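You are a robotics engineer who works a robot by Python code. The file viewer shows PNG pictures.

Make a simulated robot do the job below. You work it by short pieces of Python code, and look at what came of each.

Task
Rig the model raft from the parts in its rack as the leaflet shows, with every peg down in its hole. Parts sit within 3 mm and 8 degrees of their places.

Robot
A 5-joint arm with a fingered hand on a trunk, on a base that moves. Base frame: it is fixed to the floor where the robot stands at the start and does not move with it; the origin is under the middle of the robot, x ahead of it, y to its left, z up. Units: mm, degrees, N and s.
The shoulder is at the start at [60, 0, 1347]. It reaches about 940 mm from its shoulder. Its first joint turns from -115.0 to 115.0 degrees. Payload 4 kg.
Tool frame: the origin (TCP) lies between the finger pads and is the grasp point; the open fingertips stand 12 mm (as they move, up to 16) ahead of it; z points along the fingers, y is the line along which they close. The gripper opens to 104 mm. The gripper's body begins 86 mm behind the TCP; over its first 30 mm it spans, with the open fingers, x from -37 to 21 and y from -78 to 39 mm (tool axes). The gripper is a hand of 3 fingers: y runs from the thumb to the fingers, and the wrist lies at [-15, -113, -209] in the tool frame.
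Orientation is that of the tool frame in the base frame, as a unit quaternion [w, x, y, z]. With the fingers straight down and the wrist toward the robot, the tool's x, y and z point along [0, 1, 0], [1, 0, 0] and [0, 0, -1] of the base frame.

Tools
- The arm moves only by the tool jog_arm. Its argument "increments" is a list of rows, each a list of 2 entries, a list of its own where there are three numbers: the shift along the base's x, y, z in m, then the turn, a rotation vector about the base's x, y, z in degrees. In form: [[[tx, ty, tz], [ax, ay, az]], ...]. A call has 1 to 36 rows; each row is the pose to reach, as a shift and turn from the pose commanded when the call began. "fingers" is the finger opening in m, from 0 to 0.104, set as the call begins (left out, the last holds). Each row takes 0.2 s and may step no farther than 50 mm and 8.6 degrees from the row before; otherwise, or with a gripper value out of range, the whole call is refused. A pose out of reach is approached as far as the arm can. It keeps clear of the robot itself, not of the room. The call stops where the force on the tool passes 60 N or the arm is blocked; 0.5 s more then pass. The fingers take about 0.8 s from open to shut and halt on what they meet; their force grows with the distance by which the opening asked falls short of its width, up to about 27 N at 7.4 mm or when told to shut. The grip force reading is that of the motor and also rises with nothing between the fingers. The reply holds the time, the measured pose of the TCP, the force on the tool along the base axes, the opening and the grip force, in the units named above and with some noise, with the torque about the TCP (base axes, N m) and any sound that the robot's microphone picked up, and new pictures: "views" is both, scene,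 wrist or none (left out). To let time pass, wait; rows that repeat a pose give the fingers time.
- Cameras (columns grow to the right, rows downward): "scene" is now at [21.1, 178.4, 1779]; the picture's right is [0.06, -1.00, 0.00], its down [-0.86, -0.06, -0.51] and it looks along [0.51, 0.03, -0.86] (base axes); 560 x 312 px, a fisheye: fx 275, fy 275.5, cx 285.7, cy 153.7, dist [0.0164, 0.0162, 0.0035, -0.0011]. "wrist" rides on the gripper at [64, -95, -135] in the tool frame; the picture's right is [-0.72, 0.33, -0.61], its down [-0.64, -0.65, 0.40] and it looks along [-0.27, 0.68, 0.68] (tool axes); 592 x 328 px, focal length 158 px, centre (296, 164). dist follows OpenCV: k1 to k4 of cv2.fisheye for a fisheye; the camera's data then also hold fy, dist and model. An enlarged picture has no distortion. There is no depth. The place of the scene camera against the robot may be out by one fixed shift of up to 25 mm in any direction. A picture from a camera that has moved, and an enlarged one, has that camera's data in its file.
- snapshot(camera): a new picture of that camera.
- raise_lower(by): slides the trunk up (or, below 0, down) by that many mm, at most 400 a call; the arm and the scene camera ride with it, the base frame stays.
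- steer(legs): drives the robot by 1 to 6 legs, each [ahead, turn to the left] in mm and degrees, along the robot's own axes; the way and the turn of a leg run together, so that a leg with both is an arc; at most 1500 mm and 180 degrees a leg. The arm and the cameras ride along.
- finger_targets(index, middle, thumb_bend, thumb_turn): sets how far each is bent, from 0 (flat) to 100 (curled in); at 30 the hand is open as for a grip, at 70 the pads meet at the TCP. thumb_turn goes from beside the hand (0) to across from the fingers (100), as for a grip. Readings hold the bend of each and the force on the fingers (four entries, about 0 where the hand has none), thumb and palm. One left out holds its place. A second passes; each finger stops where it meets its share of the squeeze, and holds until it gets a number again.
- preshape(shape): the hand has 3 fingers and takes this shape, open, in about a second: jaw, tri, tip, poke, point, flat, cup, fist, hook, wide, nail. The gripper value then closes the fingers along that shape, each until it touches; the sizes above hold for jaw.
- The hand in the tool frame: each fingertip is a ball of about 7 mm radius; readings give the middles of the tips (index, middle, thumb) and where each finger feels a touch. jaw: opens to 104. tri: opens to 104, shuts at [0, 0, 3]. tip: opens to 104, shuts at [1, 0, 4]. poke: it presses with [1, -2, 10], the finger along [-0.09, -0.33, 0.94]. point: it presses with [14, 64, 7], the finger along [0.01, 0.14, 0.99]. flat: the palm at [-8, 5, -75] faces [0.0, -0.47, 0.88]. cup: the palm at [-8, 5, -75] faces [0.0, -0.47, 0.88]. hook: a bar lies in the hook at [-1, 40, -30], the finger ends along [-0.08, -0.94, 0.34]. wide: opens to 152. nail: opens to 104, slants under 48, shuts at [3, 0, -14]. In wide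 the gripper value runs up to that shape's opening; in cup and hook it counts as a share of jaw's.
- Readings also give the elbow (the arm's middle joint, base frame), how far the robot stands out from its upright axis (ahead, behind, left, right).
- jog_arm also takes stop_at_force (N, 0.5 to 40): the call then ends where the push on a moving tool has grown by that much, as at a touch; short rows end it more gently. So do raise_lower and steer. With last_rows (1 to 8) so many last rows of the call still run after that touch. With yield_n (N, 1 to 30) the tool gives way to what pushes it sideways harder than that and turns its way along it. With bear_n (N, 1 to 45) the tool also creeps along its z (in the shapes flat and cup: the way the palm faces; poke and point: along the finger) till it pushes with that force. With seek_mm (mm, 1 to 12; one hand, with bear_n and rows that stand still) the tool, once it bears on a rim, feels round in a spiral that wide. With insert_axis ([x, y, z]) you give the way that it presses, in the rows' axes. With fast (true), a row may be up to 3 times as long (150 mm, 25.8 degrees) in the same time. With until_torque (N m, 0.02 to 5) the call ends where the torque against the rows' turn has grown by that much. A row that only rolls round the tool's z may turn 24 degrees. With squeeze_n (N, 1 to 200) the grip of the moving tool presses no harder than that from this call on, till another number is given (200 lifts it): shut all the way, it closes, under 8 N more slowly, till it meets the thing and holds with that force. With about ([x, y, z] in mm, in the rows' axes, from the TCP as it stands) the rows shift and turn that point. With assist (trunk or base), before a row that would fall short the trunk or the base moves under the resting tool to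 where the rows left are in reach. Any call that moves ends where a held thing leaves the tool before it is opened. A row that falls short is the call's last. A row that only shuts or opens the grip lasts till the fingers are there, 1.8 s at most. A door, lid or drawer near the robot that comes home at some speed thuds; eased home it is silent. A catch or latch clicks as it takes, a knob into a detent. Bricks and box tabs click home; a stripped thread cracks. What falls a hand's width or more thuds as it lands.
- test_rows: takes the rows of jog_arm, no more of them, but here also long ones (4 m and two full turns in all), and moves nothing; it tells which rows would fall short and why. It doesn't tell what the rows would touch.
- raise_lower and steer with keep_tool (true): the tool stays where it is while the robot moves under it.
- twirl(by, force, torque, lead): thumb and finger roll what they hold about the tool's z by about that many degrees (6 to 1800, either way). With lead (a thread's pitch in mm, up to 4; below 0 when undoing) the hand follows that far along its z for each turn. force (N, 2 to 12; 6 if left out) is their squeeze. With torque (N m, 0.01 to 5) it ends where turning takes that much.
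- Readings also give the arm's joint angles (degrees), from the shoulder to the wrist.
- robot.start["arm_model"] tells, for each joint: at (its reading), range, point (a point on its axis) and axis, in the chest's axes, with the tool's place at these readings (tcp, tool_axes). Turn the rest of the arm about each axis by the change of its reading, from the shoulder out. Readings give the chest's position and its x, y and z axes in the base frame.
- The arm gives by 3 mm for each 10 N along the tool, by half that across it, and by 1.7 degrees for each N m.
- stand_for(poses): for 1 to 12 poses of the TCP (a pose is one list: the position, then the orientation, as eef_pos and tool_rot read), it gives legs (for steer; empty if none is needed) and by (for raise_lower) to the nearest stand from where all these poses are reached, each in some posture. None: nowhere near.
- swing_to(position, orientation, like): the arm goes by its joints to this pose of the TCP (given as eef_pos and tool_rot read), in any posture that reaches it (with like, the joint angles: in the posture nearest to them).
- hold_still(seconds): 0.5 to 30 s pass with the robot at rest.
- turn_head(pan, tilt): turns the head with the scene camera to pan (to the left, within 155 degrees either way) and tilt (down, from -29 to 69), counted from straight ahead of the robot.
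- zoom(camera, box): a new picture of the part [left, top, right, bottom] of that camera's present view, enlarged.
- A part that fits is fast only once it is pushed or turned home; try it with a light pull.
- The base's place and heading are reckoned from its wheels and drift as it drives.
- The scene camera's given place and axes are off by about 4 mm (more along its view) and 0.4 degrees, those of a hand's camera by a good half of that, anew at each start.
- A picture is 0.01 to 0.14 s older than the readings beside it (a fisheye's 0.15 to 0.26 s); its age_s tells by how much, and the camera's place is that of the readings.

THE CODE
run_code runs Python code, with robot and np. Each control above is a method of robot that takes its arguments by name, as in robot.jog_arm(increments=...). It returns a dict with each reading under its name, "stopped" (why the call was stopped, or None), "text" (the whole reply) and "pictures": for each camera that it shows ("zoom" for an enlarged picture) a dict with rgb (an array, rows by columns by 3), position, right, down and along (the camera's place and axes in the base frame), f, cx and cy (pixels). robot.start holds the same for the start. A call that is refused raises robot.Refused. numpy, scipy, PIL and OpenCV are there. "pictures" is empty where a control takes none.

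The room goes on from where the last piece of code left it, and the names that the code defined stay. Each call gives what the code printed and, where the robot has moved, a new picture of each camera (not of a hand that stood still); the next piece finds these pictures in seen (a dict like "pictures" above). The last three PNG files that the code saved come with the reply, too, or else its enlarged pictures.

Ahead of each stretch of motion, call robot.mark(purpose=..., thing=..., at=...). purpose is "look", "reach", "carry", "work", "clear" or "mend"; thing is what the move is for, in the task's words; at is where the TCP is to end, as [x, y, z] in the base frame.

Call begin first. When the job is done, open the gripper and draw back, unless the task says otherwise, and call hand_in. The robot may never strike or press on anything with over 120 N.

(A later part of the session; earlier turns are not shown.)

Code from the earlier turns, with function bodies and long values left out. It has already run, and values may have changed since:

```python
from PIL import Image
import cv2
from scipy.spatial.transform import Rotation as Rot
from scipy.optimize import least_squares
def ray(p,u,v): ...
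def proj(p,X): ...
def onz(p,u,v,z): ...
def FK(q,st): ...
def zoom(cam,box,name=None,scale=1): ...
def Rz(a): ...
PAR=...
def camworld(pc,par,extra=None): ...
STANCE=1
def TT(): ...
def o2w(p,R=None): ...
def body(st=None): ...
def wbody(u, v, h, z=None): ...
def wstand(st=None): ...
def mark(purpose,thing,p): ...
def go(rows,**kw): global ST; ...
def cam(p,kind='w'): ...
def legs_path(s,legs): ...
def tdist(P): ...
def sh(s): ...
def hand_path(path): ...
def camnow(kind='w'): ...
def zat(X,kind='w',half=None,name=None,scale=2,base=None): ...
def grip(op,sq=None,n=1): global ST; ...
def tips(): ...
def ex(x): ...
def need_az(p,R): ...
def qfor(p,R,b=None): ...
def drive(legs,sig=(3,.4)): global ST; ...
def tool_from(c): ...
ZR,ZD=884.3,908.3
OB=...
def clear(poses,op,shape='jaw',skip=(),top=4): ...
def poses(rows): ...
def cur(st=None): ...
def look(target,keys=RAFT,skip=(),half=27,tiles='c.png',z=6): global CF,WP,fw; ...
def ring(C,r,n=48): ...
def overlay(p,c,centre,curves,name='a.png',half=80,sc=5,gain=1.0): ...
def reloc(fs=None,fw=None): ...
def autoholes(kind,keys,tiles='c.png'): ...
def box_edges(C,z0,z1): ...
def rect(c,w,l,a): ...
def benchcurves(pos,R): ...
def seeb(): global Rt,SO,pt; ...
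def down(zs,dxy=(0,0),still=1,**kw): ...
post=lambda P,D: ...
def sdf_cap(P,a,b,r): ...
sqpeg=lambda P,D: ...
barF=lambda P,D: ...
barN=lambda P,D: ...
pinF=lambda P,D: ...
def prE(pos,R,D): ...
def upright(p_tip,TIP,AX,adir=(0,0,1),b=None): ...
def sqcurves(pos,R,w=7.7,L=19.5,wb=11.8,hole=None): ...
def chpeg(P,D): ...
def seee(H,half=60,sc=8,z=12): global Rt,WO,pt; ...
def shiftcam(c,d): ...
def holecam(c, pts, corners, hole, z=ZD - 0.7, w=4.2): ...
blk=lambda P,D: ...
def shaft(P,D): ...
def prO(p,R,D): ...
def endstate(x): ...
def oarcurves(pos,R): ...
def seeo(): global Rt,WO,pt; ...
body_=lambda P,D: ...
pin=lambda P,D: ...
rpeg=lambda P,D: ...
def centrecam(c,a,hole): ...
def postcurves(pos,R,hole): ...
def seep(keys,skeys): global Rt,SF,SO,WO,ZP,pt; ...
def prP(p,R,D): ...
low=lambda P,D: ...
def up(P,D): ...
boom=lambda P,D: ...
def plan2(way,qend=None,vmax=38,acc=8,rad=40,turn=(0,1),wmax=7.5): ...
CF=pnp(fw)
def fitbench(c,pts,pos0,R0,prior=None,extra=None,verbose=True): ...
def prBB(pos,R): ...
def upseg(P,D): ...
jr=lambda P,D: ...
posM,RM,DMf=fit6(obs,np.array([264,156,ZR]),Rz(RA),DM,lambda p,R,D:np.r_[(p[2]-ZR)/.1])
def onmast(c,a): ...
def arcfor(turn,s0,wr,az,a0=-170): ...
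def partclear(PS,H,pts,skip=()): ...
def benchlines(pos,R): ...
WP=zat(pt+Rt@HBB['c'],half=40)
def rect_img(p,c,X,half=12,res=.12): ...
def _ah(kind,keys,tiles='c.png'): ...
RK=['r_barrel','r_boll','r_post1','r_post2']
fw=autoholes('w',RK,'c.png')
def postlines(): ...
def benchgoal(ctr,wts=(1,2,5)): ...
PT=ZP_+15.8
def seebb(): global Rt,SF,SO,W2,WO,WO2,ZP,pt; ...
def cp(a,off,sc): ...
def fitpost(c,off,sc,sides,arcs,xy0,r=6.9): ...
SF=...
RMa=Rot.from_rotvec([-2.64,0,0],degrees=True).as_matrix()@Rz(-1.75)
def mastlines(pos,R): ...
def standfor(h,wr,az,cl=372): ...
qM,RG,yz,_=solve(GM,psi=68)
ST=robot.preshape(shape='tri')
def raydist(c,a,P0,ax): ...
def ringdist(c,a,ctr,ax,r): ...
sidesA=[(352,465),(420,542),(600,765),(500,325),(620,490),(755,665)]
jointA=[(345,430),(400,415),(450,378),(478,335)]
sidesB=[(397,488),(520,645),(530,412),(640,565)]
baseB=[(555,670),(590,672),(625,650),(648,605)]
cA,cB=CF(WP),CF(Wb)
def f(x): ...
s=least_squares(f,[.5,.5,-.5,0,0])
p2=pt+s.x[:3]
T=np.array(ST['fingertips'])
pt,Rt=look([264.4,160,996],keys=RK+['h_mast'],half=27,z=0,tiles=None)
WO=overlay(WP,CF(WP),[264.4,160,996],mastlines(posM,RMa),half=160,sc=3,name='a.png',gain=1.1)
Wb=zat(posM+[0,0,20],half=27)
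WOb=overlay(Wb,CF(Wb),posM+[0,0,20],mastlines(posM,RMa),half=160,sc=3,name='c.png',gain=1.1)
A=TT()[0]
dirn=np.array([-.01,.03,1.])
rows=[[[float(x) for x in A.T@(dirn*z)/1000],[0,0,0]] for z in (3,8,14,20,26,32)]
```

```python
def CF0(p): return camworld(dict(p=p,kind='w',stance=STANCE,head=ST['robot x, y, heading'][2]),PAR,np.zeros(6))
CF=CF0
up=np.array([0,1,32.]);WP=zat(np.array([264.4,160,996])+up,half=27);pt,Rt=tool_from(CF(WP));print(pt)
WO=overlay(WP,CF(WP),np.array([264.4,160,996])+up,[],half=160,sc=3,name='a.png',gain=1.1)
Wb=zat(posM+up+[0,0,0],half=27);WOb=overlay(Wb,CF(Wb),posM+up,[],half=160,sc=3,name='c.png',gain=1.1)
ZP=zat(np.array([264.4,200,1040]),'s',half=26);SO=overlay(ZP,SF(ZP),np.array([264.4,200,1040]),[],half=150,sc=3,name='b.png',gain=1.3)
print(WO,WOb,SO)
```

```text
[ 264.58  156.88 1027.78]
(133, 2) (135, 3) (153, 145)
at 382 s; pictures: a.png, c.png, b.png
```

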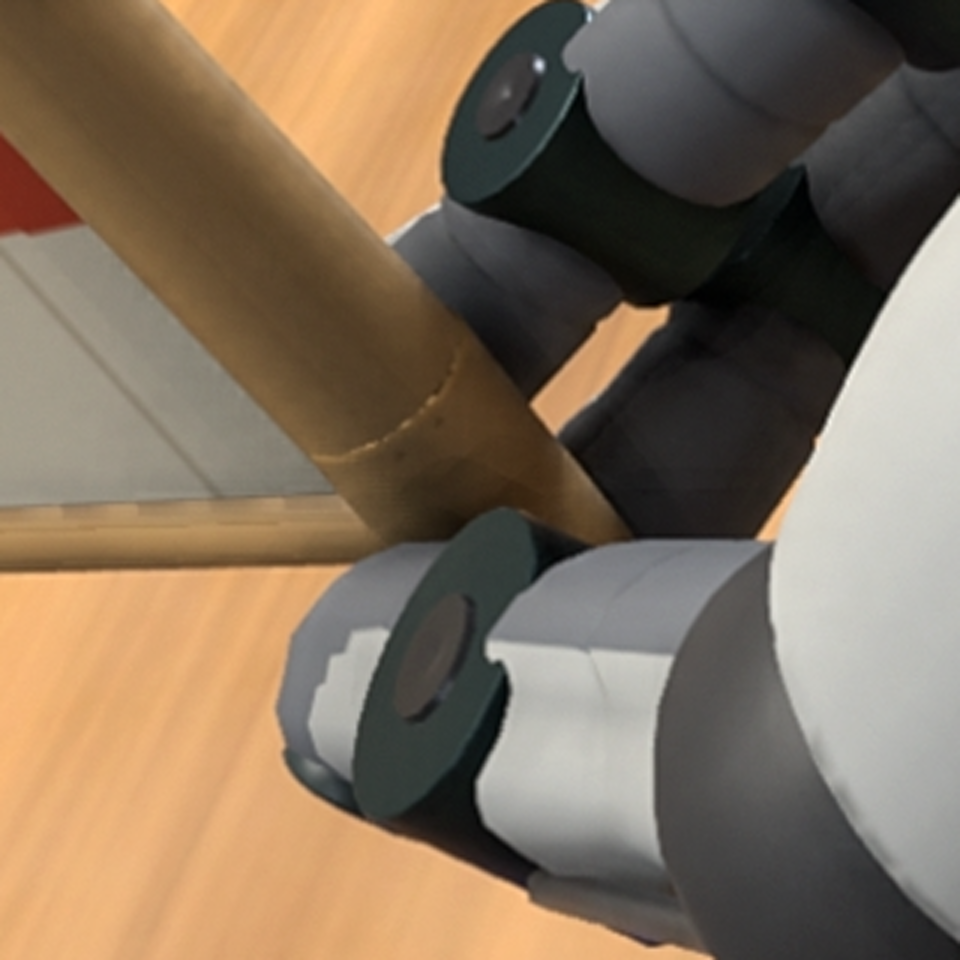

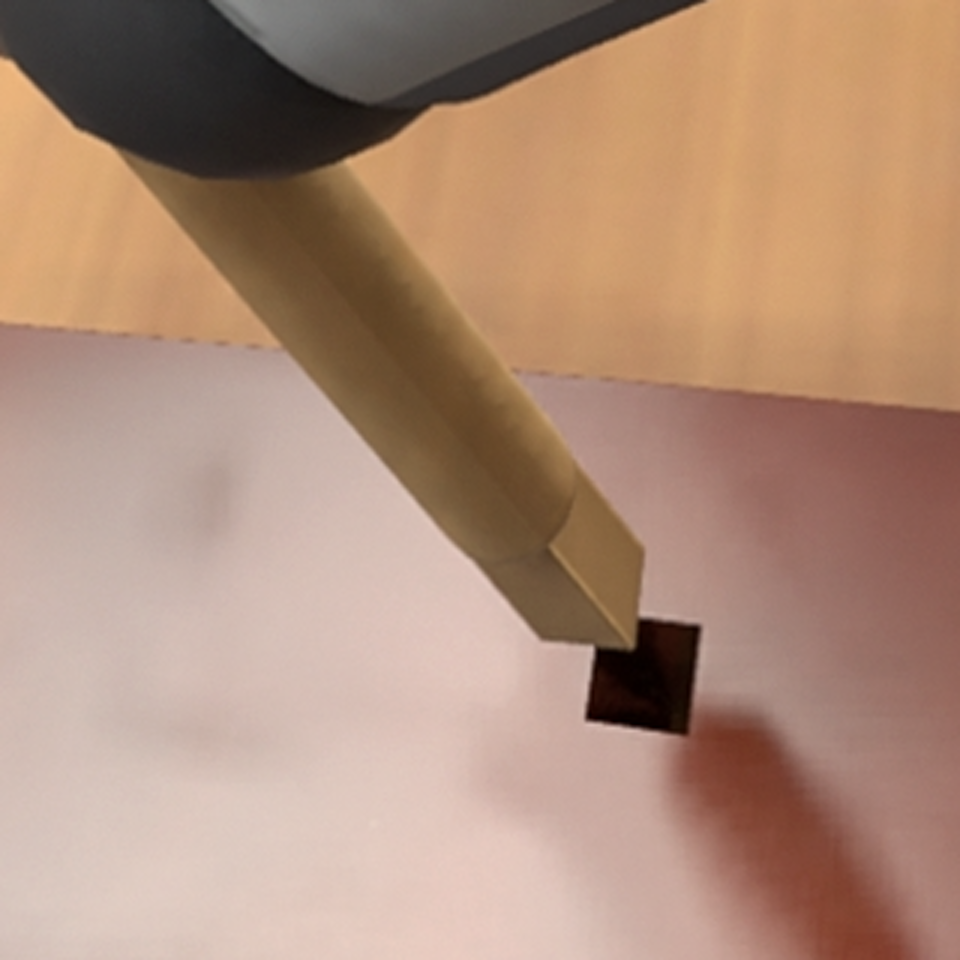

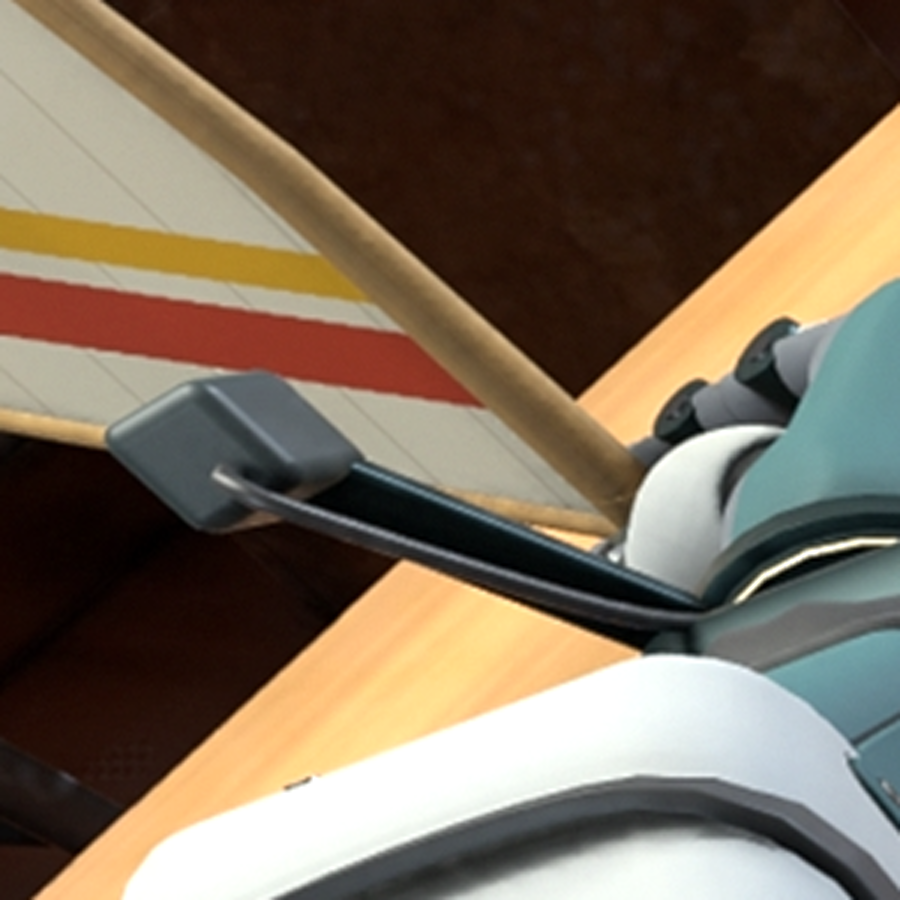

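```python
def totool(c):
    p,R=tool_from(c);d=dict(c);d['position']=R.T@(np.array(c['position'])-p)
    for k in ('right','down','along'): d[k]=R.T@np.array(c[k])
    return d
def fitmast(cA,cB,A,B,H0,fix=None,verbose=True):
    # tool-frame fit; A: joint picture picks, B: peg picture picks (pixels of the enlarged pictures)
    def un(x):
        R=Rot.from_rotvec(x[3:6],degrees=True).as_matrix()@H0['R'];return H0['c']+x[:3],R
    D0=fix or dict(r=(5.87,.08),L=(122.1,.3),w=(4.0,.4),Lp=(18.6,1.5))
    def f(x):
        c,R=un(x);ax=R[:,2];D={k:v[0]+x[6+i] for i,(k,v) in enumerate(D0.items())};r=D['r']
        o=[raydist(cA,s,c,ax)-r for s in A['sides']]+[raydist(cB,s,c,ax)-r for s in B['sides']]
        o+=[ringdist(cA,s,c+ax*D['L'],ax,r) for s in A['joint']]+[ringdist(cB,s,c,ax,r) for s in B['base']]
        for (sx,sy,lo),a in B['corners']: o+=list((proj(cB,c+R@[sx*D['w'],sy*D['w'],-D['Lp']*lo])[0]-a)/cB['f']*250)
        g=c+ax*(-c[0]/ax[0])
        return np.r_[np.array(o)/.12,(g[1]-GY)/.25,[x[6+i]/v[1] for i,v in enumerate(D0.values())]]
    s=least_squares(f,np.zeros(10),diff_step=None,x_scale=1.);c,R=un(s.x);sd=np.sqrt(np.diag(np.linalg.inv(s.jac.T@s.jac)))
    if verbose: print('c',c,'d',s.x[:6],'sd',sd[:6],{k:round(v[0]+s.x[6+i],2) for i,(k,v) in enumerate(D0.items())},'\n',s.fun.round(1))
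    return dict(c=c,R=R),{k:v[0]+s.x[6+i] for i,(k,v) in enumerate(D0.items())}
GY=-2.1
A=dict(sides=[cp(a,WO,3) for a in [(335,490),(378,537),(490,352),(560,445),(630,533)]],joint=[cp(a,WO,3) for a in [(330,459),(380,442),(430,402),(458,355)]])
B=dict(sides=[cp(a,WOb,3) for a in [(122,154),(285,350),(465,553),(346,162),(512,370),(572,455)]],base=[cp(a,WOb,3) for a in [(510,562),(572,505)]],
       corners=[(k,cp(a,WOb,3)) for k,a in [((-1,-1,1),(633,648)),((-1,1,1),(541,640)),((1,-1,1),(644,549)),((-1,-1,0),(550,545))]])
H0=dict(c=RG.T@(posM-p2),R=RG.T@RMa)
HM,DMm=fitmast(totool(CF(WP)),totool(CF(Wb)),A,B,H0)
print('world',pt+Rt@HM['c'],Rot.from_matrix(Rt@HM['R']).as_rotvec(degrees=True))
Q=np.array([onz(CF(Wb),*cp(a,WOb,3),ZR+1.9) for a in [(700,625),(689,736),(586,719)]]);print(Q,np.linalg.norm(np.diff(Q,axis=0),axis=1),(Q[0]+Q[2])/2)
```

```text
c [-103.1    -1.28   38.09] d [-1.36 -1.55 -0.86  1.49 -0.83 -0.89] sd [0.31 0.18 0.33 0.58 0.12 0.22] {'r': np.float64(5.91), 'L': np.float64(122.19), 'w': np.float64(3.99), 'Lp': np.float64(17.68)} 
 [ 1.3  0.3  1.6  0.3  0.5 -0.7  1.5 -1.3  0.4  1.3 -2.3  1.1  0.3  0.4  0.7  1.2  1.3  0.3  0.4  0.1  0.4  0.4 -1.3 -2.  -0.8 -0.5  0.5  0.3 -0.  -0.6]
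world [263.19 153.13 917.94] [-3.74 -0.35 -0.05]
[[267.48 147.79 886.2 ]
 [258.6  147.82 886.2 ]
 [258.9  156.73 886.2 ]] [8.87 8.92] [263.19 152.26 886.2 ]
at 382 s; pictures: none, as the robot has not moved
```

```python
def mastgoal(dz=0):
    Rp=Rz(90)@HM['R'].T;pp=np.array([270,0,908.7+dz])-Rp@HM['c'];return pp,Rp
pp,Rp=mastgoal();az,wr=need_az(pp,Rp);print(pp,az,wr)
s0=wstand()
for t in (96,98,100,101,102,103,104):
    a,P=arcfor(t,s0,wr,az,a0=-1400);print(t,a,P[-1].round(),'clear',tdist(P)[-1].round(),tdist(P).min().round(),'d',np.linalg.norm(wr[:2]-sh(P[-1])).round(),'minv',P[:,1].min().round())
a,P=arcfor(102,s0,wr,az,a0=-1400);H=hand_path(P);print(H[::max(1,len(H)//12)].round())
sc_=camnow('s');c=cam(sc_,'s');im=cv2.resize(np.asarray(sc_['rgb']),None,fx=2.5,fy=2.5,interpolation=cv2.INTER_CUBIC)
for s in P[::max(1,len(P)//6)].tolist()+[P[-1].tolist()]:
    for u,v in proj(c,ring([s[0],s[1],0],330,60))*2.5: cv2.circle(im,(int(u),int(v)),1,(0,255,0),-1)
Image.fromarray(im).save('a.png')
```

```text
[ 273.43    2.05 1018.54] 138.62846175656975 [ 470.38 -121.49 1071.81]
96 -1512.1 [1076. -575.  228.] clear 441.0 441.0 d 754.0 minv -873.0
98 -1490.5 [1050. -552.  230.] clear 419.0 419.0 d 721.0 minv -862.0
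100 -1470.3 [1025. -530.  232.] clear 398.0 398.0 d 690.0 minv -852.0
101 -1460.6 [1013. -519.  233.] clear 388.0 388.0 d 674.0 minv -847.0
102 -1451.3 [1000. -509.  234.] clear 378.0 378.0 d 659.0 minv -843.0
103 -1442.3 [ 988. -498.  235.] clear 368.0 368.0 d 644.0 minv -838.0
104 -1433.6 [ 977. -488.  236.] clear 358.0 358.0 d 630.0 minv -833.0
[[ 265.  157. 1028.]
 [ 238.  143. 1028.]
 [ 214.  126. 1028.]
 [ 192.  106. 1028.]
 [ 174.   82. 1028.]
 [ 160.   56. 1028.]
 [ 149.   28. 1028.]
 [ 143.   -1. 1028.]
 [ 141.  -30. 1028.]
 [ 143.  -60. 1028.]
 [ 150.  -89. 1028.]
 [ 161. -117. 1028.]
 [ 176. -142. 1028.]]
at 382 s; pictures: a.png
```

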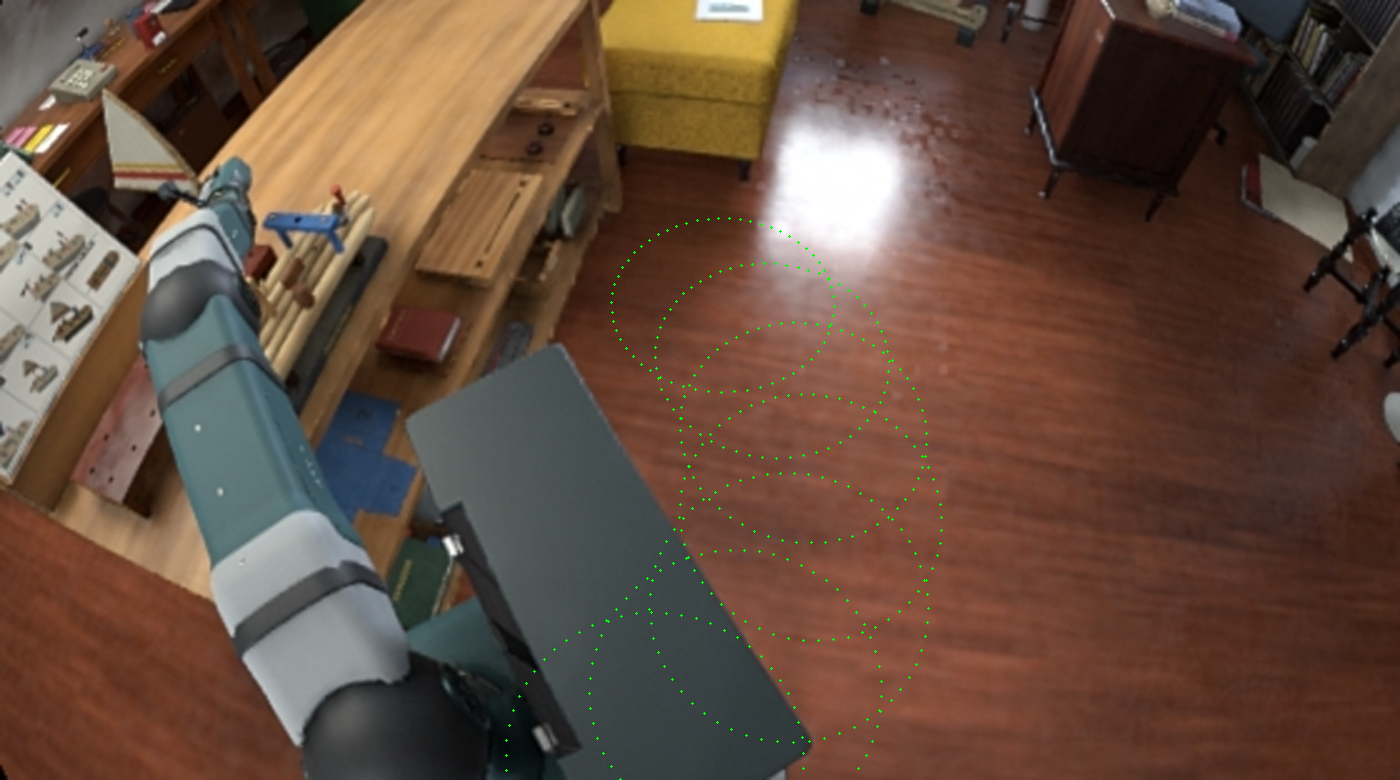

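```python
a,P=arcfor(101.5,s0,wr,az,a0=-1400);sE=P[-1];print(a,sE)
ph,Rh=mastgoal(dz=118);qH,er=qfor(ph,Rh,wbody(*sE));print(qH,er)
pn,Rn=o2w(*FK(qH,body()));print(pn)
p,R=cur()
rows=plan2([p+[2,-1,62],pn],qH,rad=55,vmax=34,acc=7)
MP=np.array([[0,0,z] for z in np.arange(-20,120,5.)]);PS=poses(rows);OBm=OB.pop('mast');partclear(PS,HM,MP);clear(PS,12,'jaw')
mark('carry','mast with sail',pp)
r=go(rows);tips()
H=hand_path(P);print(H[::max(1,len(H)//8)].round())
Wb=zat(cur()[0]+cur()[1]@HM['c'],half=27);pt,Rt=tool_from(CF(Wb))
def peglines(pos,R): return [(pos+ring([0,0,z],5.9,20)@R.T,(0,255,0)) for z in (0,30)]+[(pos+box_edges(rect([0,0],8,8,0),0,-17.7)@R.T,(255,0,255))]
WOb=overlay(Wb,CF(Wb),pt+Rt@HM['c'],peglines(pt+Rt@HM['c'],Rt@HM['R']),half=160,sc=3,name='c.png',gain=1.1)
```

```text
-1455.9 [1006.44 -513.94  233.41]
[94.79 64.36  0.   46.73  0.   -6.08 79.  ] [ 0.   -0.   -0.01]
[ 386.44   42.65 1136.19]
rows 11 ikerr 0.0 qmin [ 84.  64.  47. -12.  76.] qmax [95. 72. 50. -6. 79.]
part clear [('blue', 55.9), ('postF', 68.7), ('bollard', 75.1), ('anchor', 97.6)]
clear [('esp', (44.0, 'wrist')), ('postF', (58.1, 'palm')), ('blue', (60.2, 'palm')), ('barrel', (89.1, 'wrist'))]
t 384.5 stop: None | pos [ 383.3    41.26 1134.53] (eef [ 381.47   39.23 1133.6 ] ) yaz -14.67 z [ 0.24  0.92 -0.32] F [-0.86 -0.08 -1.3 ] T [-0.02  0.01  0.  ] open 5.7 grip 18.0 q [94.9, 63.2, 0.0, 49.4, 0.0, -7.5, 79.0]
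  * touch: [[8.1, 3.0, 2.1], [-9.0, 4.1, 3.9], [0.3, -7.8, 1.5]]
   tips [[8.9, 7.4, 3.8], [-9.2, 8.1, 2.9], [-0.5, -12.9, 2.8]] ff [8.7, 8.2, 0.1, 0.1, 16.2, 0.0] touch [[8.1, 3.0, 2.1], [-9.0, 4.1, 3.9], [0.3, -7.8, 1.5]]
[[ 383.   41. 1135.]
 [ 373.   46. 1135.]
 [ 363.   49. 1135.]
 [ 352.   51. 1135.]
 [ 341.   51. 1135.]
 [ 330.   49. 1135.]
 [ 319.   46. 1135.]
 [ 309.   41. 1135.]
 [ 300.   35. 1135.]
 [ 292.   27. 1135.]
 [ 285.   19. 1135.]
 [ 279.    9. 1135.]
 [ 275.   -1. 1135.]]
at 385 s; pictures: scene, wrist, c.png
```

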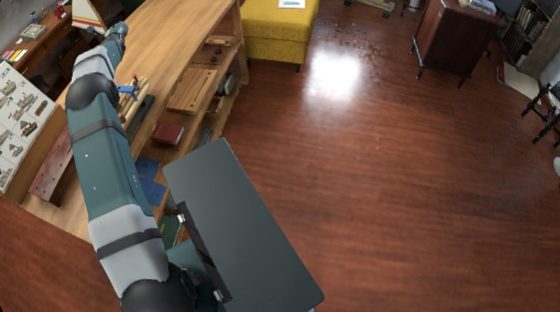

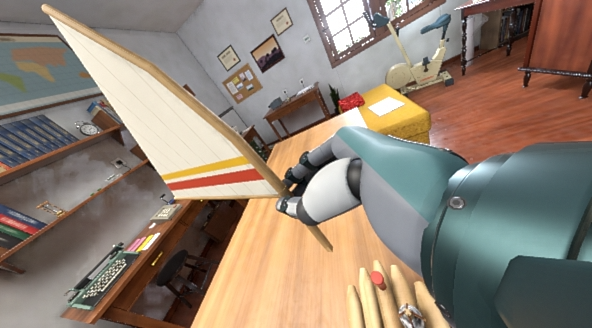

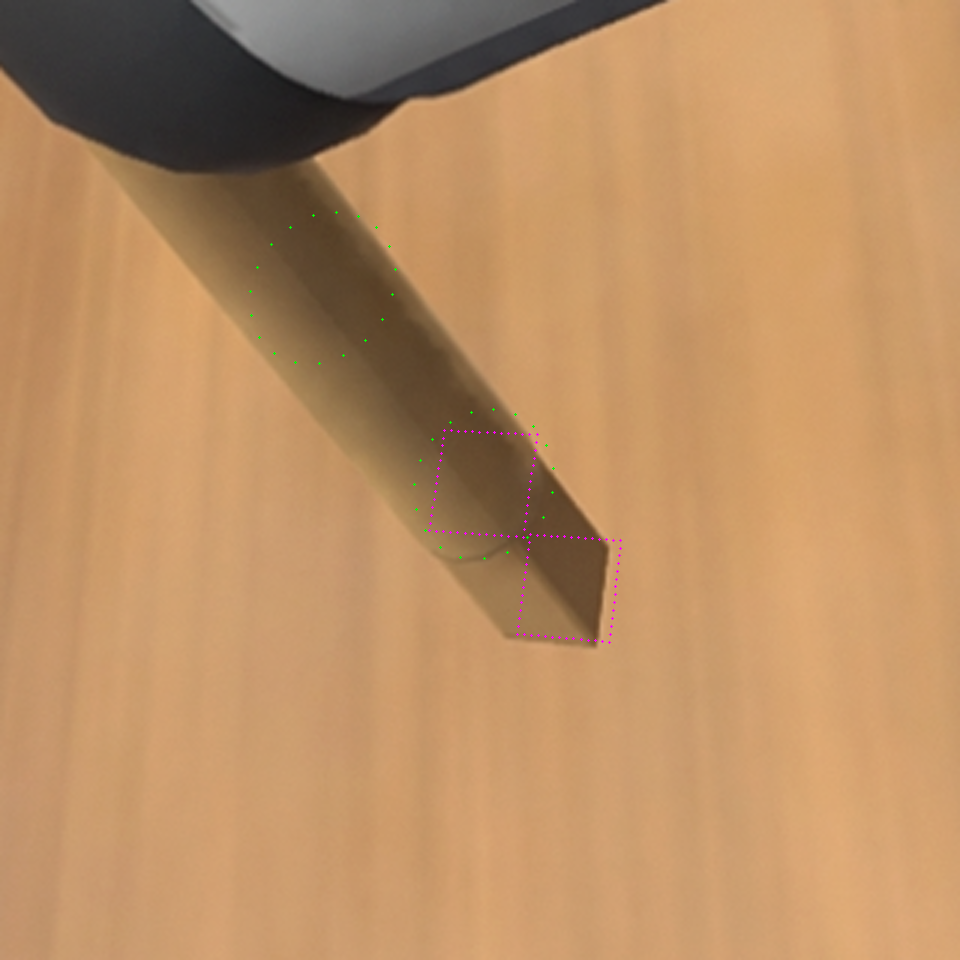

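```python
drive([[round(a*.82,1),round(101.5*.82,1)]],sig=(25,2.5))
tips();print(cur()[0])
sc_=camnow('s');c=cam(sc_,'s')
for k in RK+['h_mast']: print(k,proj(c,PAR[k])[0].round(),end='; ')
```

```text
* cut short: leg 1
t 391.2 stop: None | pos [ 271.61   21.04 1134.86] (eef [ 269.9    19.51 1133.  ] ) yaz 69.09 z [-0.89  0.34 -0.32] F [ 0.08  0.53 -0.9 ] T [-0.01 -0.03 -0.02] open 5.0 grip 17.7 q [94.9, 63.3, 0.0, 49.2, 0.0, -7.4, 79.0]
stand [ 805.23 -696.75  215.51] clear [573.79]
   tips [[7.8, 6.5, 4.6], [-8.1, 8.1, 2.7], [1.5, -12.4, 3.4]] ff [9.1, 7.7, 0.0, 0.0, 16.4, 0.0] touch [[8.4, 4.0, 2.5], [-7.6, 4.0, 4.0], [0.9, -7.6, 1.8]]
[ 271.61   21.04 1134.86]
r_barrel [116.  63.]; r_boll [125.  63.]; r_post1 [127.  53.]; r_post2 [134.  52.]; h_mast [131.  82.];
at 391 s; pictures: scene, wrist
```

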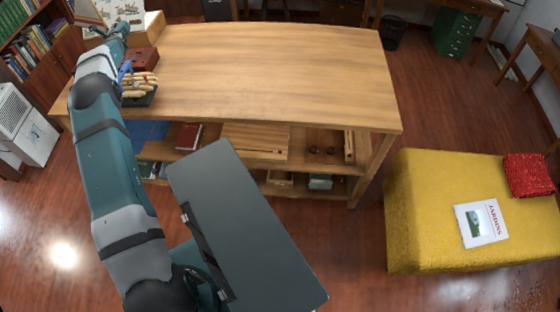

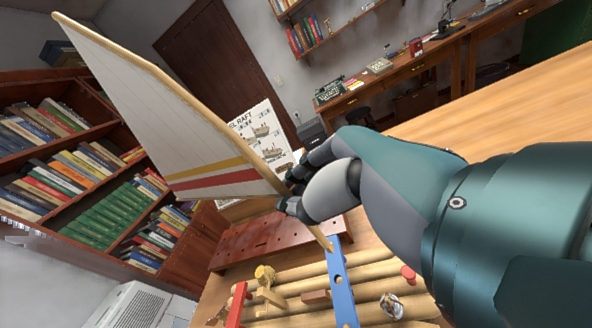

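```python
print(ST['text']);print(legs_path(s0,[[a*.82,101.5*.82]])[-1])
w_=camnow('w');c=cam(w_,'w');im=cv2.resize(np.asarray(w_['rgb']),None,fx=2.5,fy=2.5,interpolation=cv2.INTER_CUBIC)
PAR['bbM']=np.array([270,0,970.5]);PAR['pinF']=np.array([270,52,PT]);PAR['pinN']=np.array([270,-52,PT])
for k in ['r_barrel','r_boll','r_post1','r_post2','r_basket','r_anch','h_mast','bbM','pinF','pinN']:
    u,v=proj(c,PAR[k])[0]*2.5+.75;cv2.circle(im,(int(u),int(v)),3,(0,255,0),-1);cv2.putText(im,k,(int(u)+4,int(v)),0,.4,(0,255,0))
Image.fromarray(im).save('a.png')
```

```text
time: 391.2
eef_pos: [766.3, -50.8, 1133.0]
tool_rot: [-0.447, 0.527, 0.618, 0.375]
contact_force: [0.5, 0.2, -0.9]
mean force: [-0.13, 0.0, -0.63]
ft_torque: [-0.03, -0.01, -0.02]
opening: 5.0
grasp_force: 17.7
shape: tri
bend: [69.0, 70.0, 65.0, 100.0]
finger forces: [9.1, 7.7, 0.0, 0.0, 16.4, 0.0]
fingertips: [[7.8, 6.5, 4.6], [-8.1, 8.1, 2.7], [1.5, -12.4, 3.4]]
touch: [[8.4, 4.0, 2.5], [-7.6, 4.0, 4.0], [0.9, -7.6, 1.8]]
joint angles: [94.9, 63.3, 0.0, 49.2, 0.0, -7.4, 79.0]
elbow: [521.2, -569.5, 1287.0]
trunk travel left (down, up): [-681.0, 309.0]
robot x, y, heading: [417.8, -874.3, 155.8]
stands out: [286.0, 286.0, 326.0, 912.0]
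chest position: [421.7, -873.5, 1169.6]
chest axes: [[-0.9127, 0.4086, 0.0], [-0.4086, -0.9127, 0.0002], [0.0001, 0.0002, 1.0]]
head pan, tilt: [-122.0, 57.9]
[ 819.56 -696.12  215.14]
at 391 s; pictures: a.png
```

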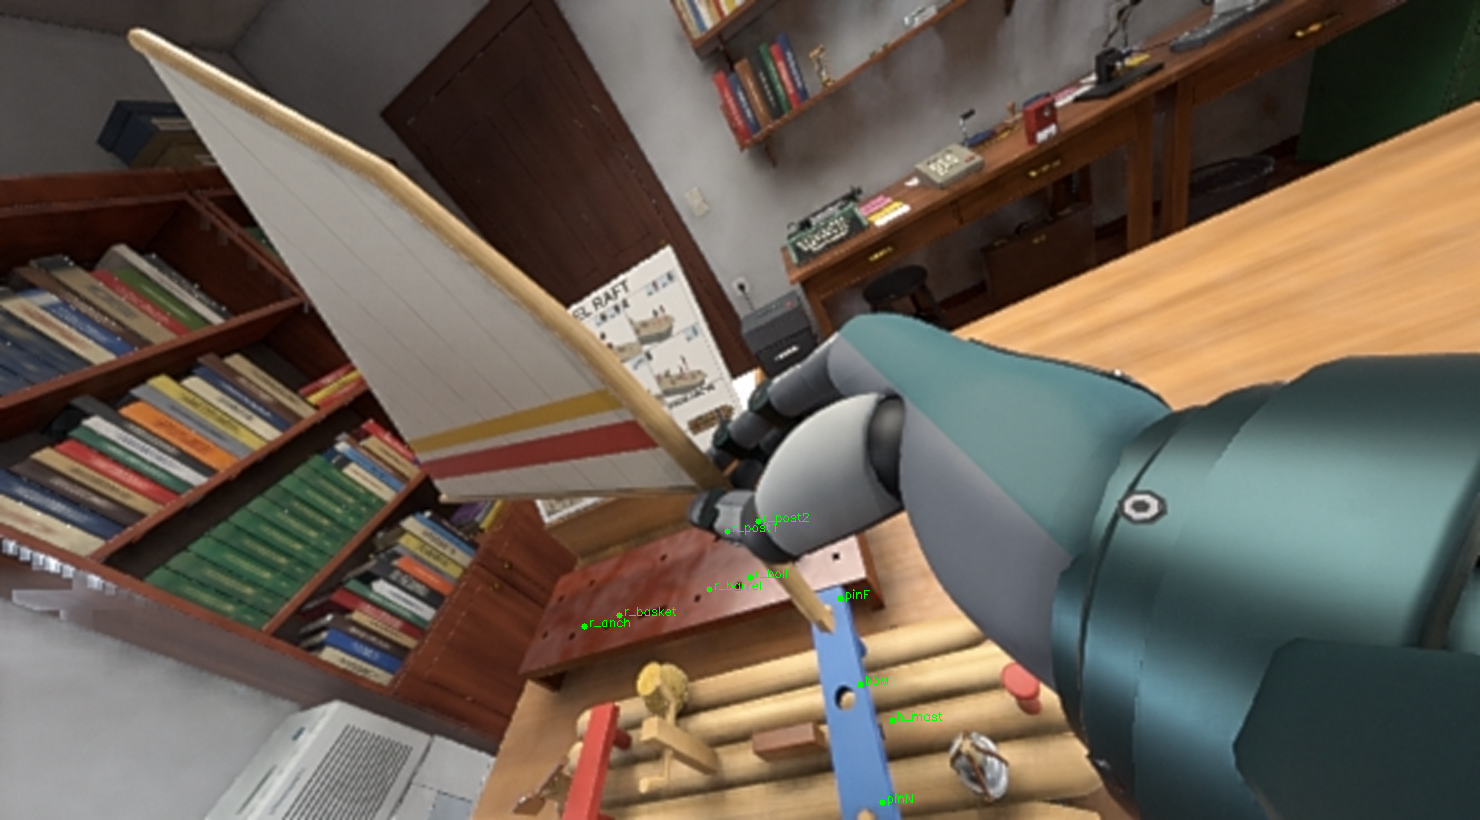

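```python
PAR['r_mast']=np.array([264.2,154.0,ZR])
def rough(picks,sc=2.5):
    w_=camnow('w');T0=PAR['T%d'%STANCE].copy()
    def f(x):
        PAR['T%d'%STANCE][:3]=T0[:3]+x;c=CF0(w_)
        return np.concatenate([proj(c,PAR[k])[0]-cp(a,(0,0),sc) for k,a in picks.items()])
    s=least_squares(f,np.zeros(3),diff_step=None);f(s.x);print(T0,s.x,s.fun.round(1),wstand(),cur()[0])
rough(dict(bbM=(845,698),r_boll=(738,587),r_barrel=(698,598),r_basket=(610,624),r_anch=(572,635),r_mast=(836,556)))
fw=autoholes('w',['r_boll','r_barrel','r_basket','r_anch','r_mast','bbM'],'c.png')
```

```text
[-160.45 -616.58   59.71] [ 4.37  9.77 -0.7 ] [-0.6 -0.3  0.8 -0.4  0.3  0.1 -0.4  0.5  0.6  0.3  0.2  0.6] [ 808.55 -698.74  214.81] [ 283.72   25.5  1134.86]
w found ['r_boll', 'r_barrel', 'r_basket', 'r_anch']
at 391 s; pictures: c.png
```

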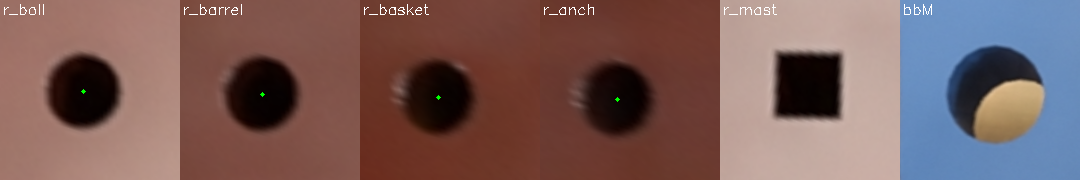

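```python
def tilepick(k,xy,kind='w'):
    b=camnow(kind);X=PAR[k];z=zat(X,kind,base=b);return (k,z,proj(cam(z,kind),X+[(xy[0]-90)/7.5,(90-xy[1])/7.5,0])[0])
fw2=fw+[tilepick('bbM',(95.5,94))]
reloc(None,fw2)
CF=CF0
def seemast(note=True):
    global WP,Wb,WO,WOb,pt,Rt
    p,R=cur();WP=zat(p+R@(HM['c']+HM['R'][:,2]*116),half=27);Wb=zat(p+R@(HM['c']+HM['R'][:,2]*-6),half=27);pt,Rt=tool_from(CF(Wb))
    pos,Rm=pt+Rt@HM['c'],Rt@HM['R']
    WO=overlay(WP,CF(WP),pos+Rm[:,2]*116,[(pos+ring([0,0,122.2],5.9,20)@Rm.T,(0,255,0))],half=160,sc=3,name='a.png',gain=1.2)
    WOb=overlay(Wb,CF(Wb),pos-Rm[:,2]*6,peglines(pos,Rm)+benchlines(np.array([270,0,970.5]),np.eye(3))[2:3]+[(rect([270,0],8.8,8.8,ZD),(0,255,255))],half=160,sc=3,name='c.png',gain=1.2)
    print('tip',pos-Rm[:,2]*19.8,'rot',Rot.from_matrix(Rm@Rz(-90)).as_rotvec(degrees=True),WO,WOb)
seemast()
```

```text
rms [0.5] last e [ 0.14  0.21  0.14 -0.03  0.04 -0.03] [-0.18 -0.   -0.   -0.   -0.02  0.  ]
sshift [  0.46  -0.29 -21.97]; scam [-4.24  0.65 -0.27 -0.07 -0.23 -0.23]; wcam [ 1.59 -1.21 -0.69 -0.3  -0.1  -0.05]; zd [908.1]; zr [884.06]; dv [25.97]; T15 [-159.58 -604.19   58.76]; 
tcp [ 283.     26.17 1134.86] stand [ 804.63 -700.37  214.56] [577.43]
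Traceback (most recent call last):
  File "code224", line 13, in <module>
    seemast()
    ~~~~~~~^^
  File "code224", line 11, in seemast
    WOb=overlay(Wb,CF(Wb),pos-Rm[:,2]*6,peglines(pos,Rm)+benchlines(np.array([270,0,970.5]),np.eye(3))[2:3]+[(rect([270,0],8.8,8.8,ZD),(0,255,255))],half=160,sc=3,name='c.png',gain=1.2)
  File "code56", line 9, in overlay
    for a in (proj(c,Q)-[u0,v0]+.5)*sc-.5: cv2.circle(im,(int(round(a[0])),int(round(a[1]))),1,col,-1)
              ~~~~^^^^^
  File "code3", line 16, in proj
    X=np.atleast_2d(np.array(X,float))-np.array(p['position'])
      ~~~~~~~~~~~~~~~~~~~~~~~~~~~~~~~~^~~~~~~~~~~~~~~~~~~~~~~~
ValueError: operands could not be broadcast together with shapes (4,2) (3,)
at 391 s; pictures: a.png
```

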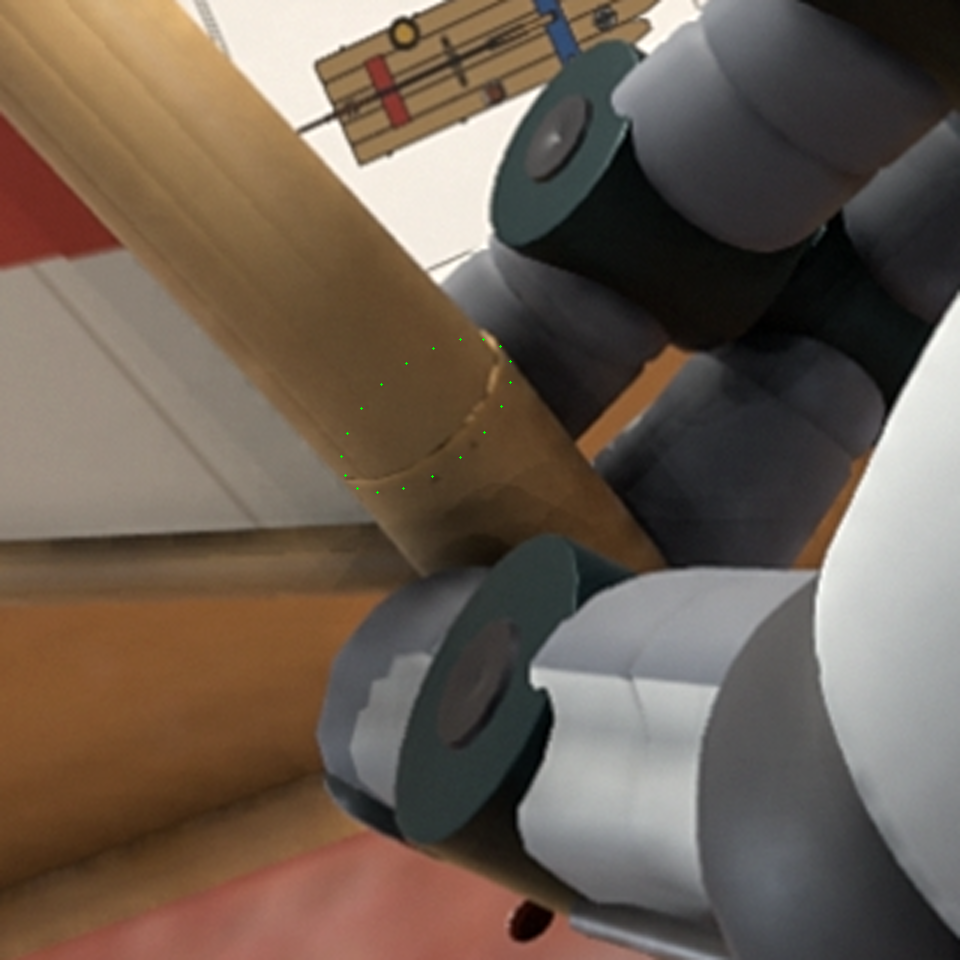

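```python
def seemast():
    global WP,Wb,WO,WOb,pt,Rt
    p,R=cur();WP=zat(p+R@(HM['c']+HM['R'][:,2]*116),half=27);Wb=zat(p+R@(HM['c']+HM['R'][:,2]*-6),half=27);pt,Rt=tool_from(CF(Wb))
    pos,Rm=pt+Rt@HM['c'],Rt@HM['R']
    WO=overlay(WP,CF(WP),pos+Rm[:,2]*116,[(pos+ring([0,0,122.2],5.9,20)@Rm.T,(0,255,0))],half=160,sc=3,name='a.png',gain=1.2)
    WOb=overlay(Wb,CF(Wb),pos-Rm[:,2]*6,peglines(pos,Rm)+benchlines(np.array([270,0,970.5]),np.eye(3))[2:3]+[(box_edges(rect([270,0],8.8,8.8,0),ZD,ZD),(0,255,255))],half=160,sc=3,name='c.png',gain=1.2)
    print('tip',pos-Rm[:,2]*19.8,'rot',Rot.from_matrix(Rm@Rz(-90)).as_rotvec(degrees=True),WO,WOb)
seemast()
p,R=cur();Zs=zat(p+R@(HM['c']+HM['R']@[0,130,200]),'s',half=45,name='b.png')
```

```text
tip [ 279.39   25.21 1005.22] rot [ -0.03  -0.14 -18.86] (135, 2) (135, 5)
at 391 s; pictures: a.png, c.png, b.png
```

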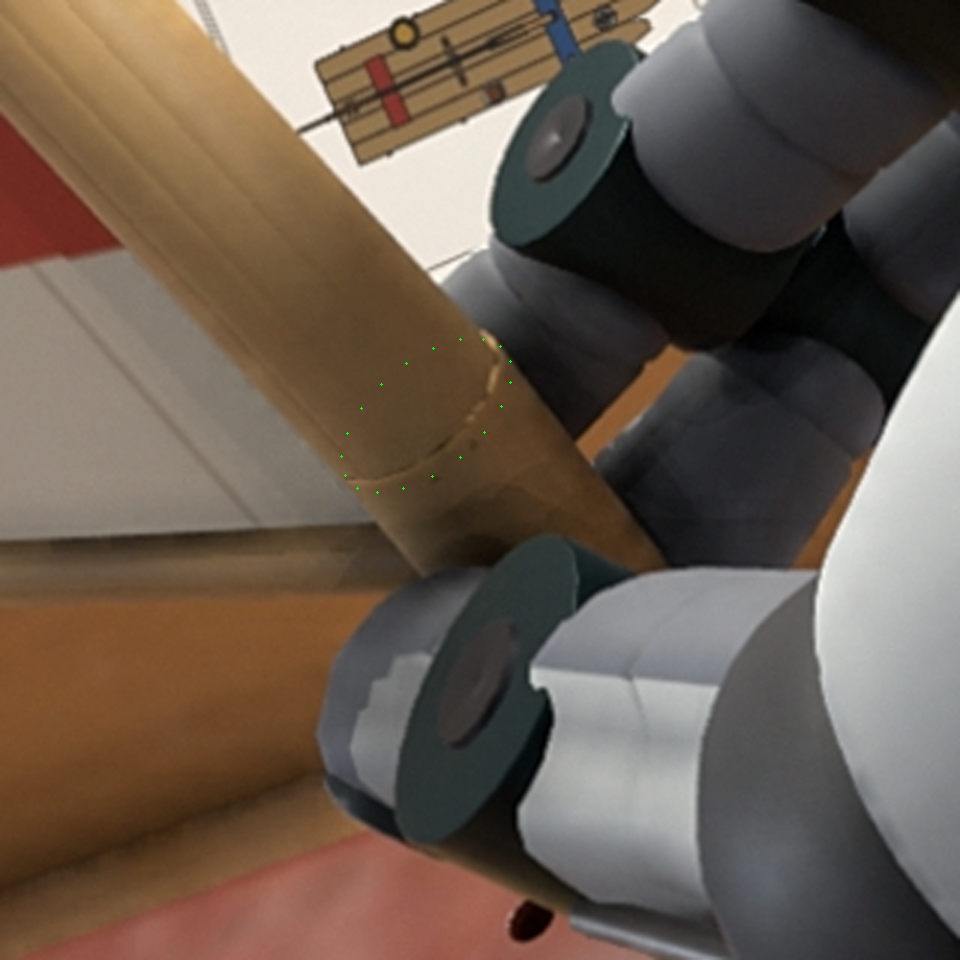

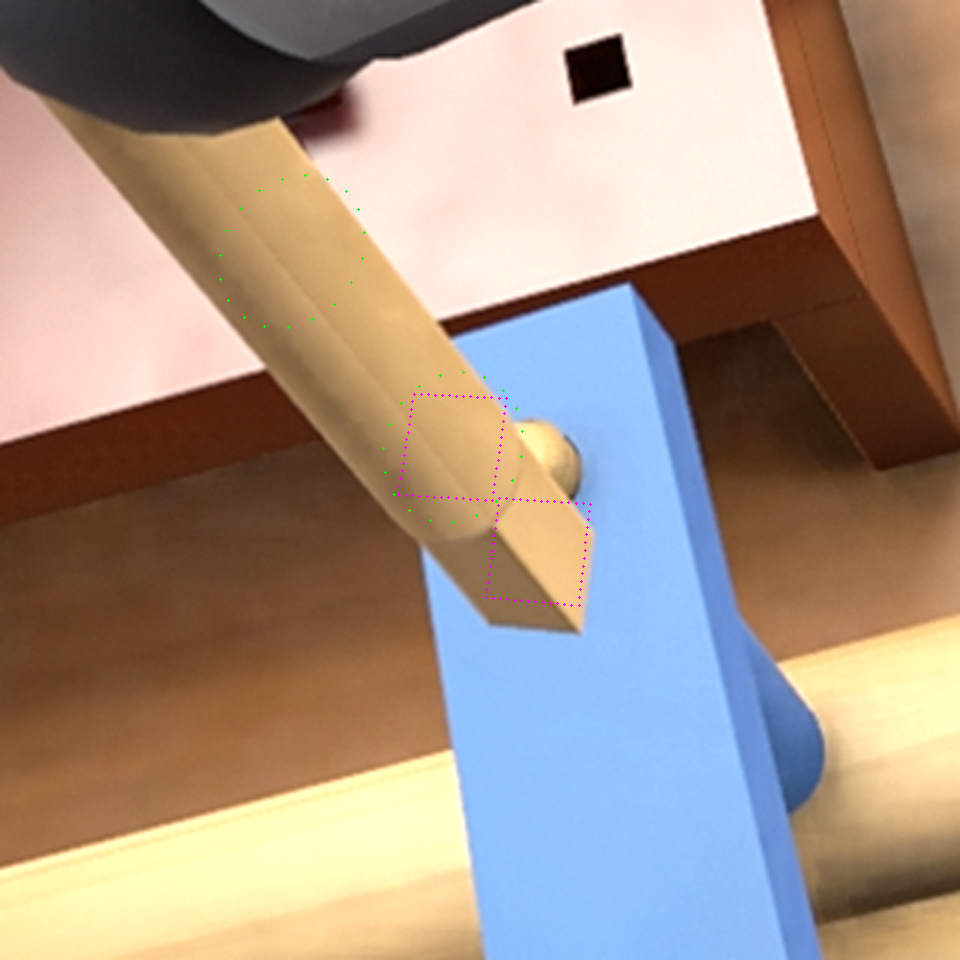

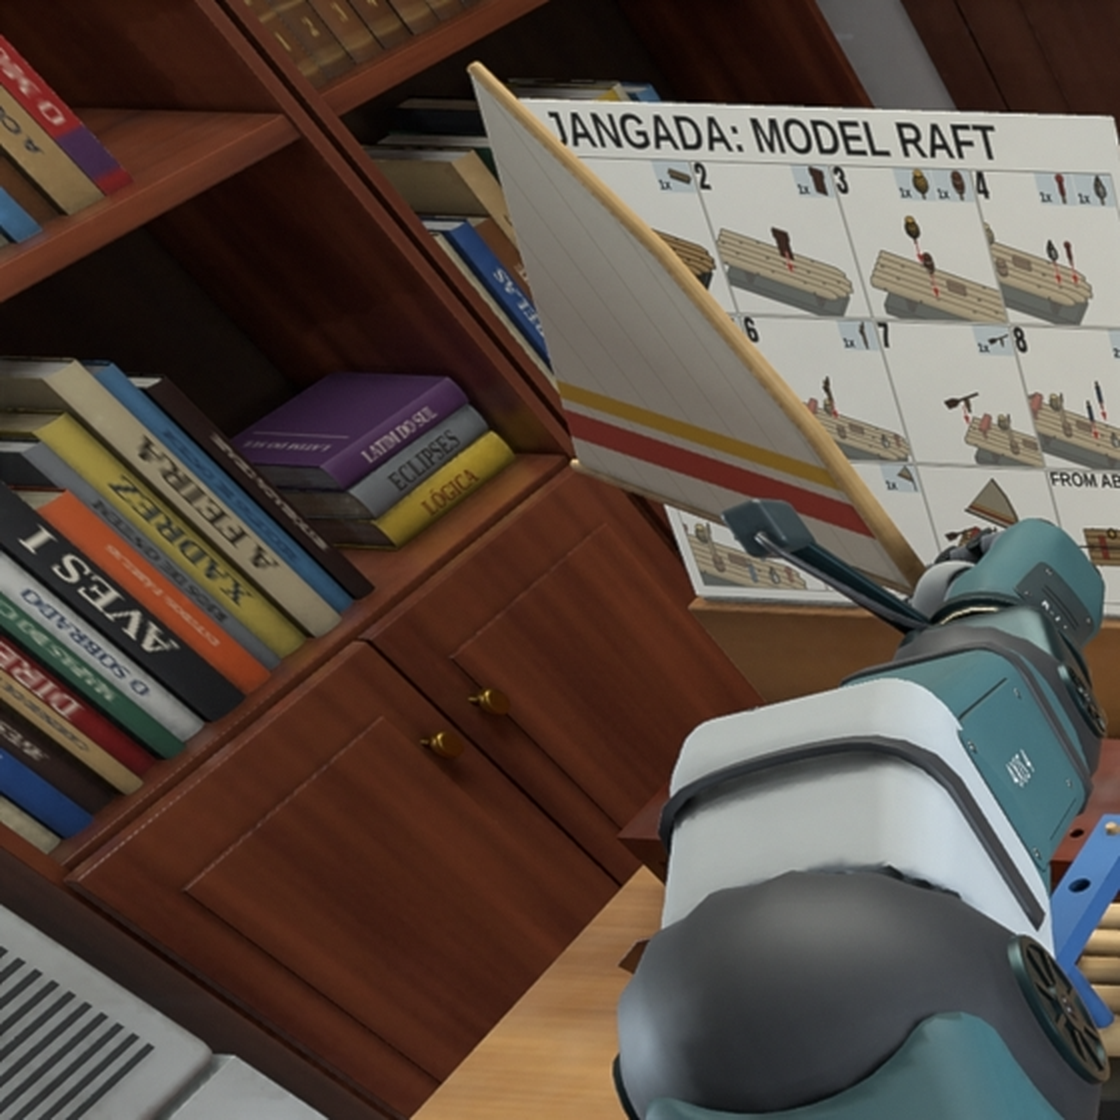

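```python
def picks(sA,jA,sB,bB,cs):
    return (dict(sides=[cp(a,WO,3) for a in sA],joint=[cp(a,WO,3) for a in jA]),
            dict(sides=[cp(a,WOb,3) for a in sB],base=[cp(a,WOb,3) for a in bB],corners=[(k,cp(a,WOb,3)) for k,a in zip([(-1,-1,1),(-1,1,1),(1,-1,1),(-1,-1,0)],cs) if a]))
A,B=picks([(355,497),(418,578),(515,365),(580,447),(665,567)],[(370,482),(430,457),(475,415),(495,370)],[(45,98),(268,372),(400,522),(280,122),(442,325),(512,420)],[(450,541),(518,480)],[(582,634),(489,624),(594,533),(495,527)])
GY=-1.8;FIX=dict(r=(5.9,.05),L=(122.2,.2),w=(4.0,.05),Lp=(17.7,.3))
HM1=HM;HM,_=fitmast(totool(CF(WP)),totool(CF(Wb)),A,B,HM1,FIX)
print('world rot',Rot.from_matrix(Rt@HM['R']@Rz(-90)).as_rotvec(degrees=True))
Zt=zoom('wrist',[30,0,84,54],'a.png',1);Zb=zoom('wrist',[150,172,204,226],'c.png',1)
```

```text
c [-102.93   -3.15   37.3 ] d [ 0.17 -1.87 -0.79 -0.7  -0.79  1.41] sd [0.26 0.15 0.27 0.58 0.11 0.2 ] {'r': np.float64(5.94), 'L': np.float64(122.22), 'w': np.float64(4.03), 'Lp': np.float64(17.81)} 
 [ 0.7  2.7  1.8  2.2 -1.3 -1.9  1.7 -0.9  0.1  1.9 -0.2  0.4  0.2  0.1  0.9  2.5  2.7 -0.   0.1 -0.3  0.1  1.3 -1.2 -2.  -2.3 -0.7  0.7  0.1  0.6  0.4]
world rot [ -1.29  -0.69 -19.97]
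at 391 s; pictures: a.png, c.png
```

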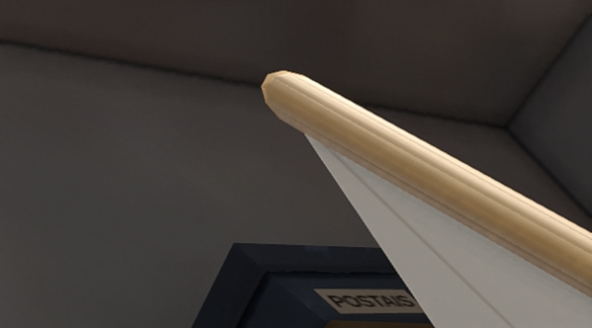

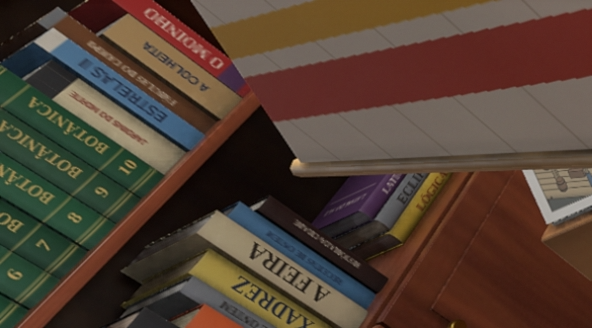

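```python
def SF0(p): return camworld(dict(p=p,kind='s',stance=STANCE,head=ST['robot x, y, heading'][2]),PAR,np.zeros(6))
def tri2(obs):
    M=np.zeros((3,3));b=np.zeros(3);L=[]
    for c,a in obs:
        O,d=ray(c,*a);d=d/np.linalg.norm(d);Pm=np.eye(3)-np.outer(d,d);M+=Pm;b+=Pm@O;L.append((O,Pm))
    X=np.linalg.solve(M,b);return X,[round(float(np.linalg.norm(Pm@(X-O))),2) for O,Pm in L]
pos,Rm=pt+Rt@HM['c'],Rt@HM['R']
for nm,zw,aw,as_ in (('boom',Zb,(299,168),(576,464)),('top',Zt,(283,91),(476,69))):
    X,e=tri2([(CF(zw),aw),(SF0(Zs),cp(as_,(0,0),2))]);print(nm,X,e,Rm.T@(X-pos))
print(onz(SF0(Zs),*cp((1079,886),(0,0),2),970.5))
pp,Rp=mastgoal();az,wr=need_az(pp,Rp);print(pp,az,wr);s0=wstand()
for t in (14,16,18,20,22):
    a,P=arcfor(t,s0,wr,az,a0=-300);print(t,a,P[-1].round(),'clear',tdist(P)[-1].round(),'d',np.linalg.norm(wr[:2]-sh(P[-1])).round(),hand_path(P)[-1].round())
```

```text
boom [  56.51  103.16 1159.72] [0.23, 0.23] [ -3.69 234.56 137.92]
top [ 214.31   49.21 1345.66] [0.15, 0.15] [ -4.22  64.91 321.23]
[267.86   0.47 970.5 ]
[ 274.21    1.82 1018.12] 139.63517859673627 [ 474.17 -118.91 1066.35]
14 -292.6 [1023. -507.  229.] clear 375.0 d 668.0 [ 341.   72. 1135.]
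16 -292.2 [1019. -503.  231.] clear 372.0 d 665.0 [ 317.   51. 1135.]
18 -291.8 [1015. -500.  233.] clear 369.0 d 662.0 [ 295.   30. 1135.]
20 -291.4 [1011. -497.  235.] clear 366.0 d 659.0 [ 273.    7. 1135.]
22 -291.1 [1007. -494.  237.] clear 363.0 d 656.0 [ 251.  -16. 1135.]
at 391 s; pictures: none, as the robot has not moved
```

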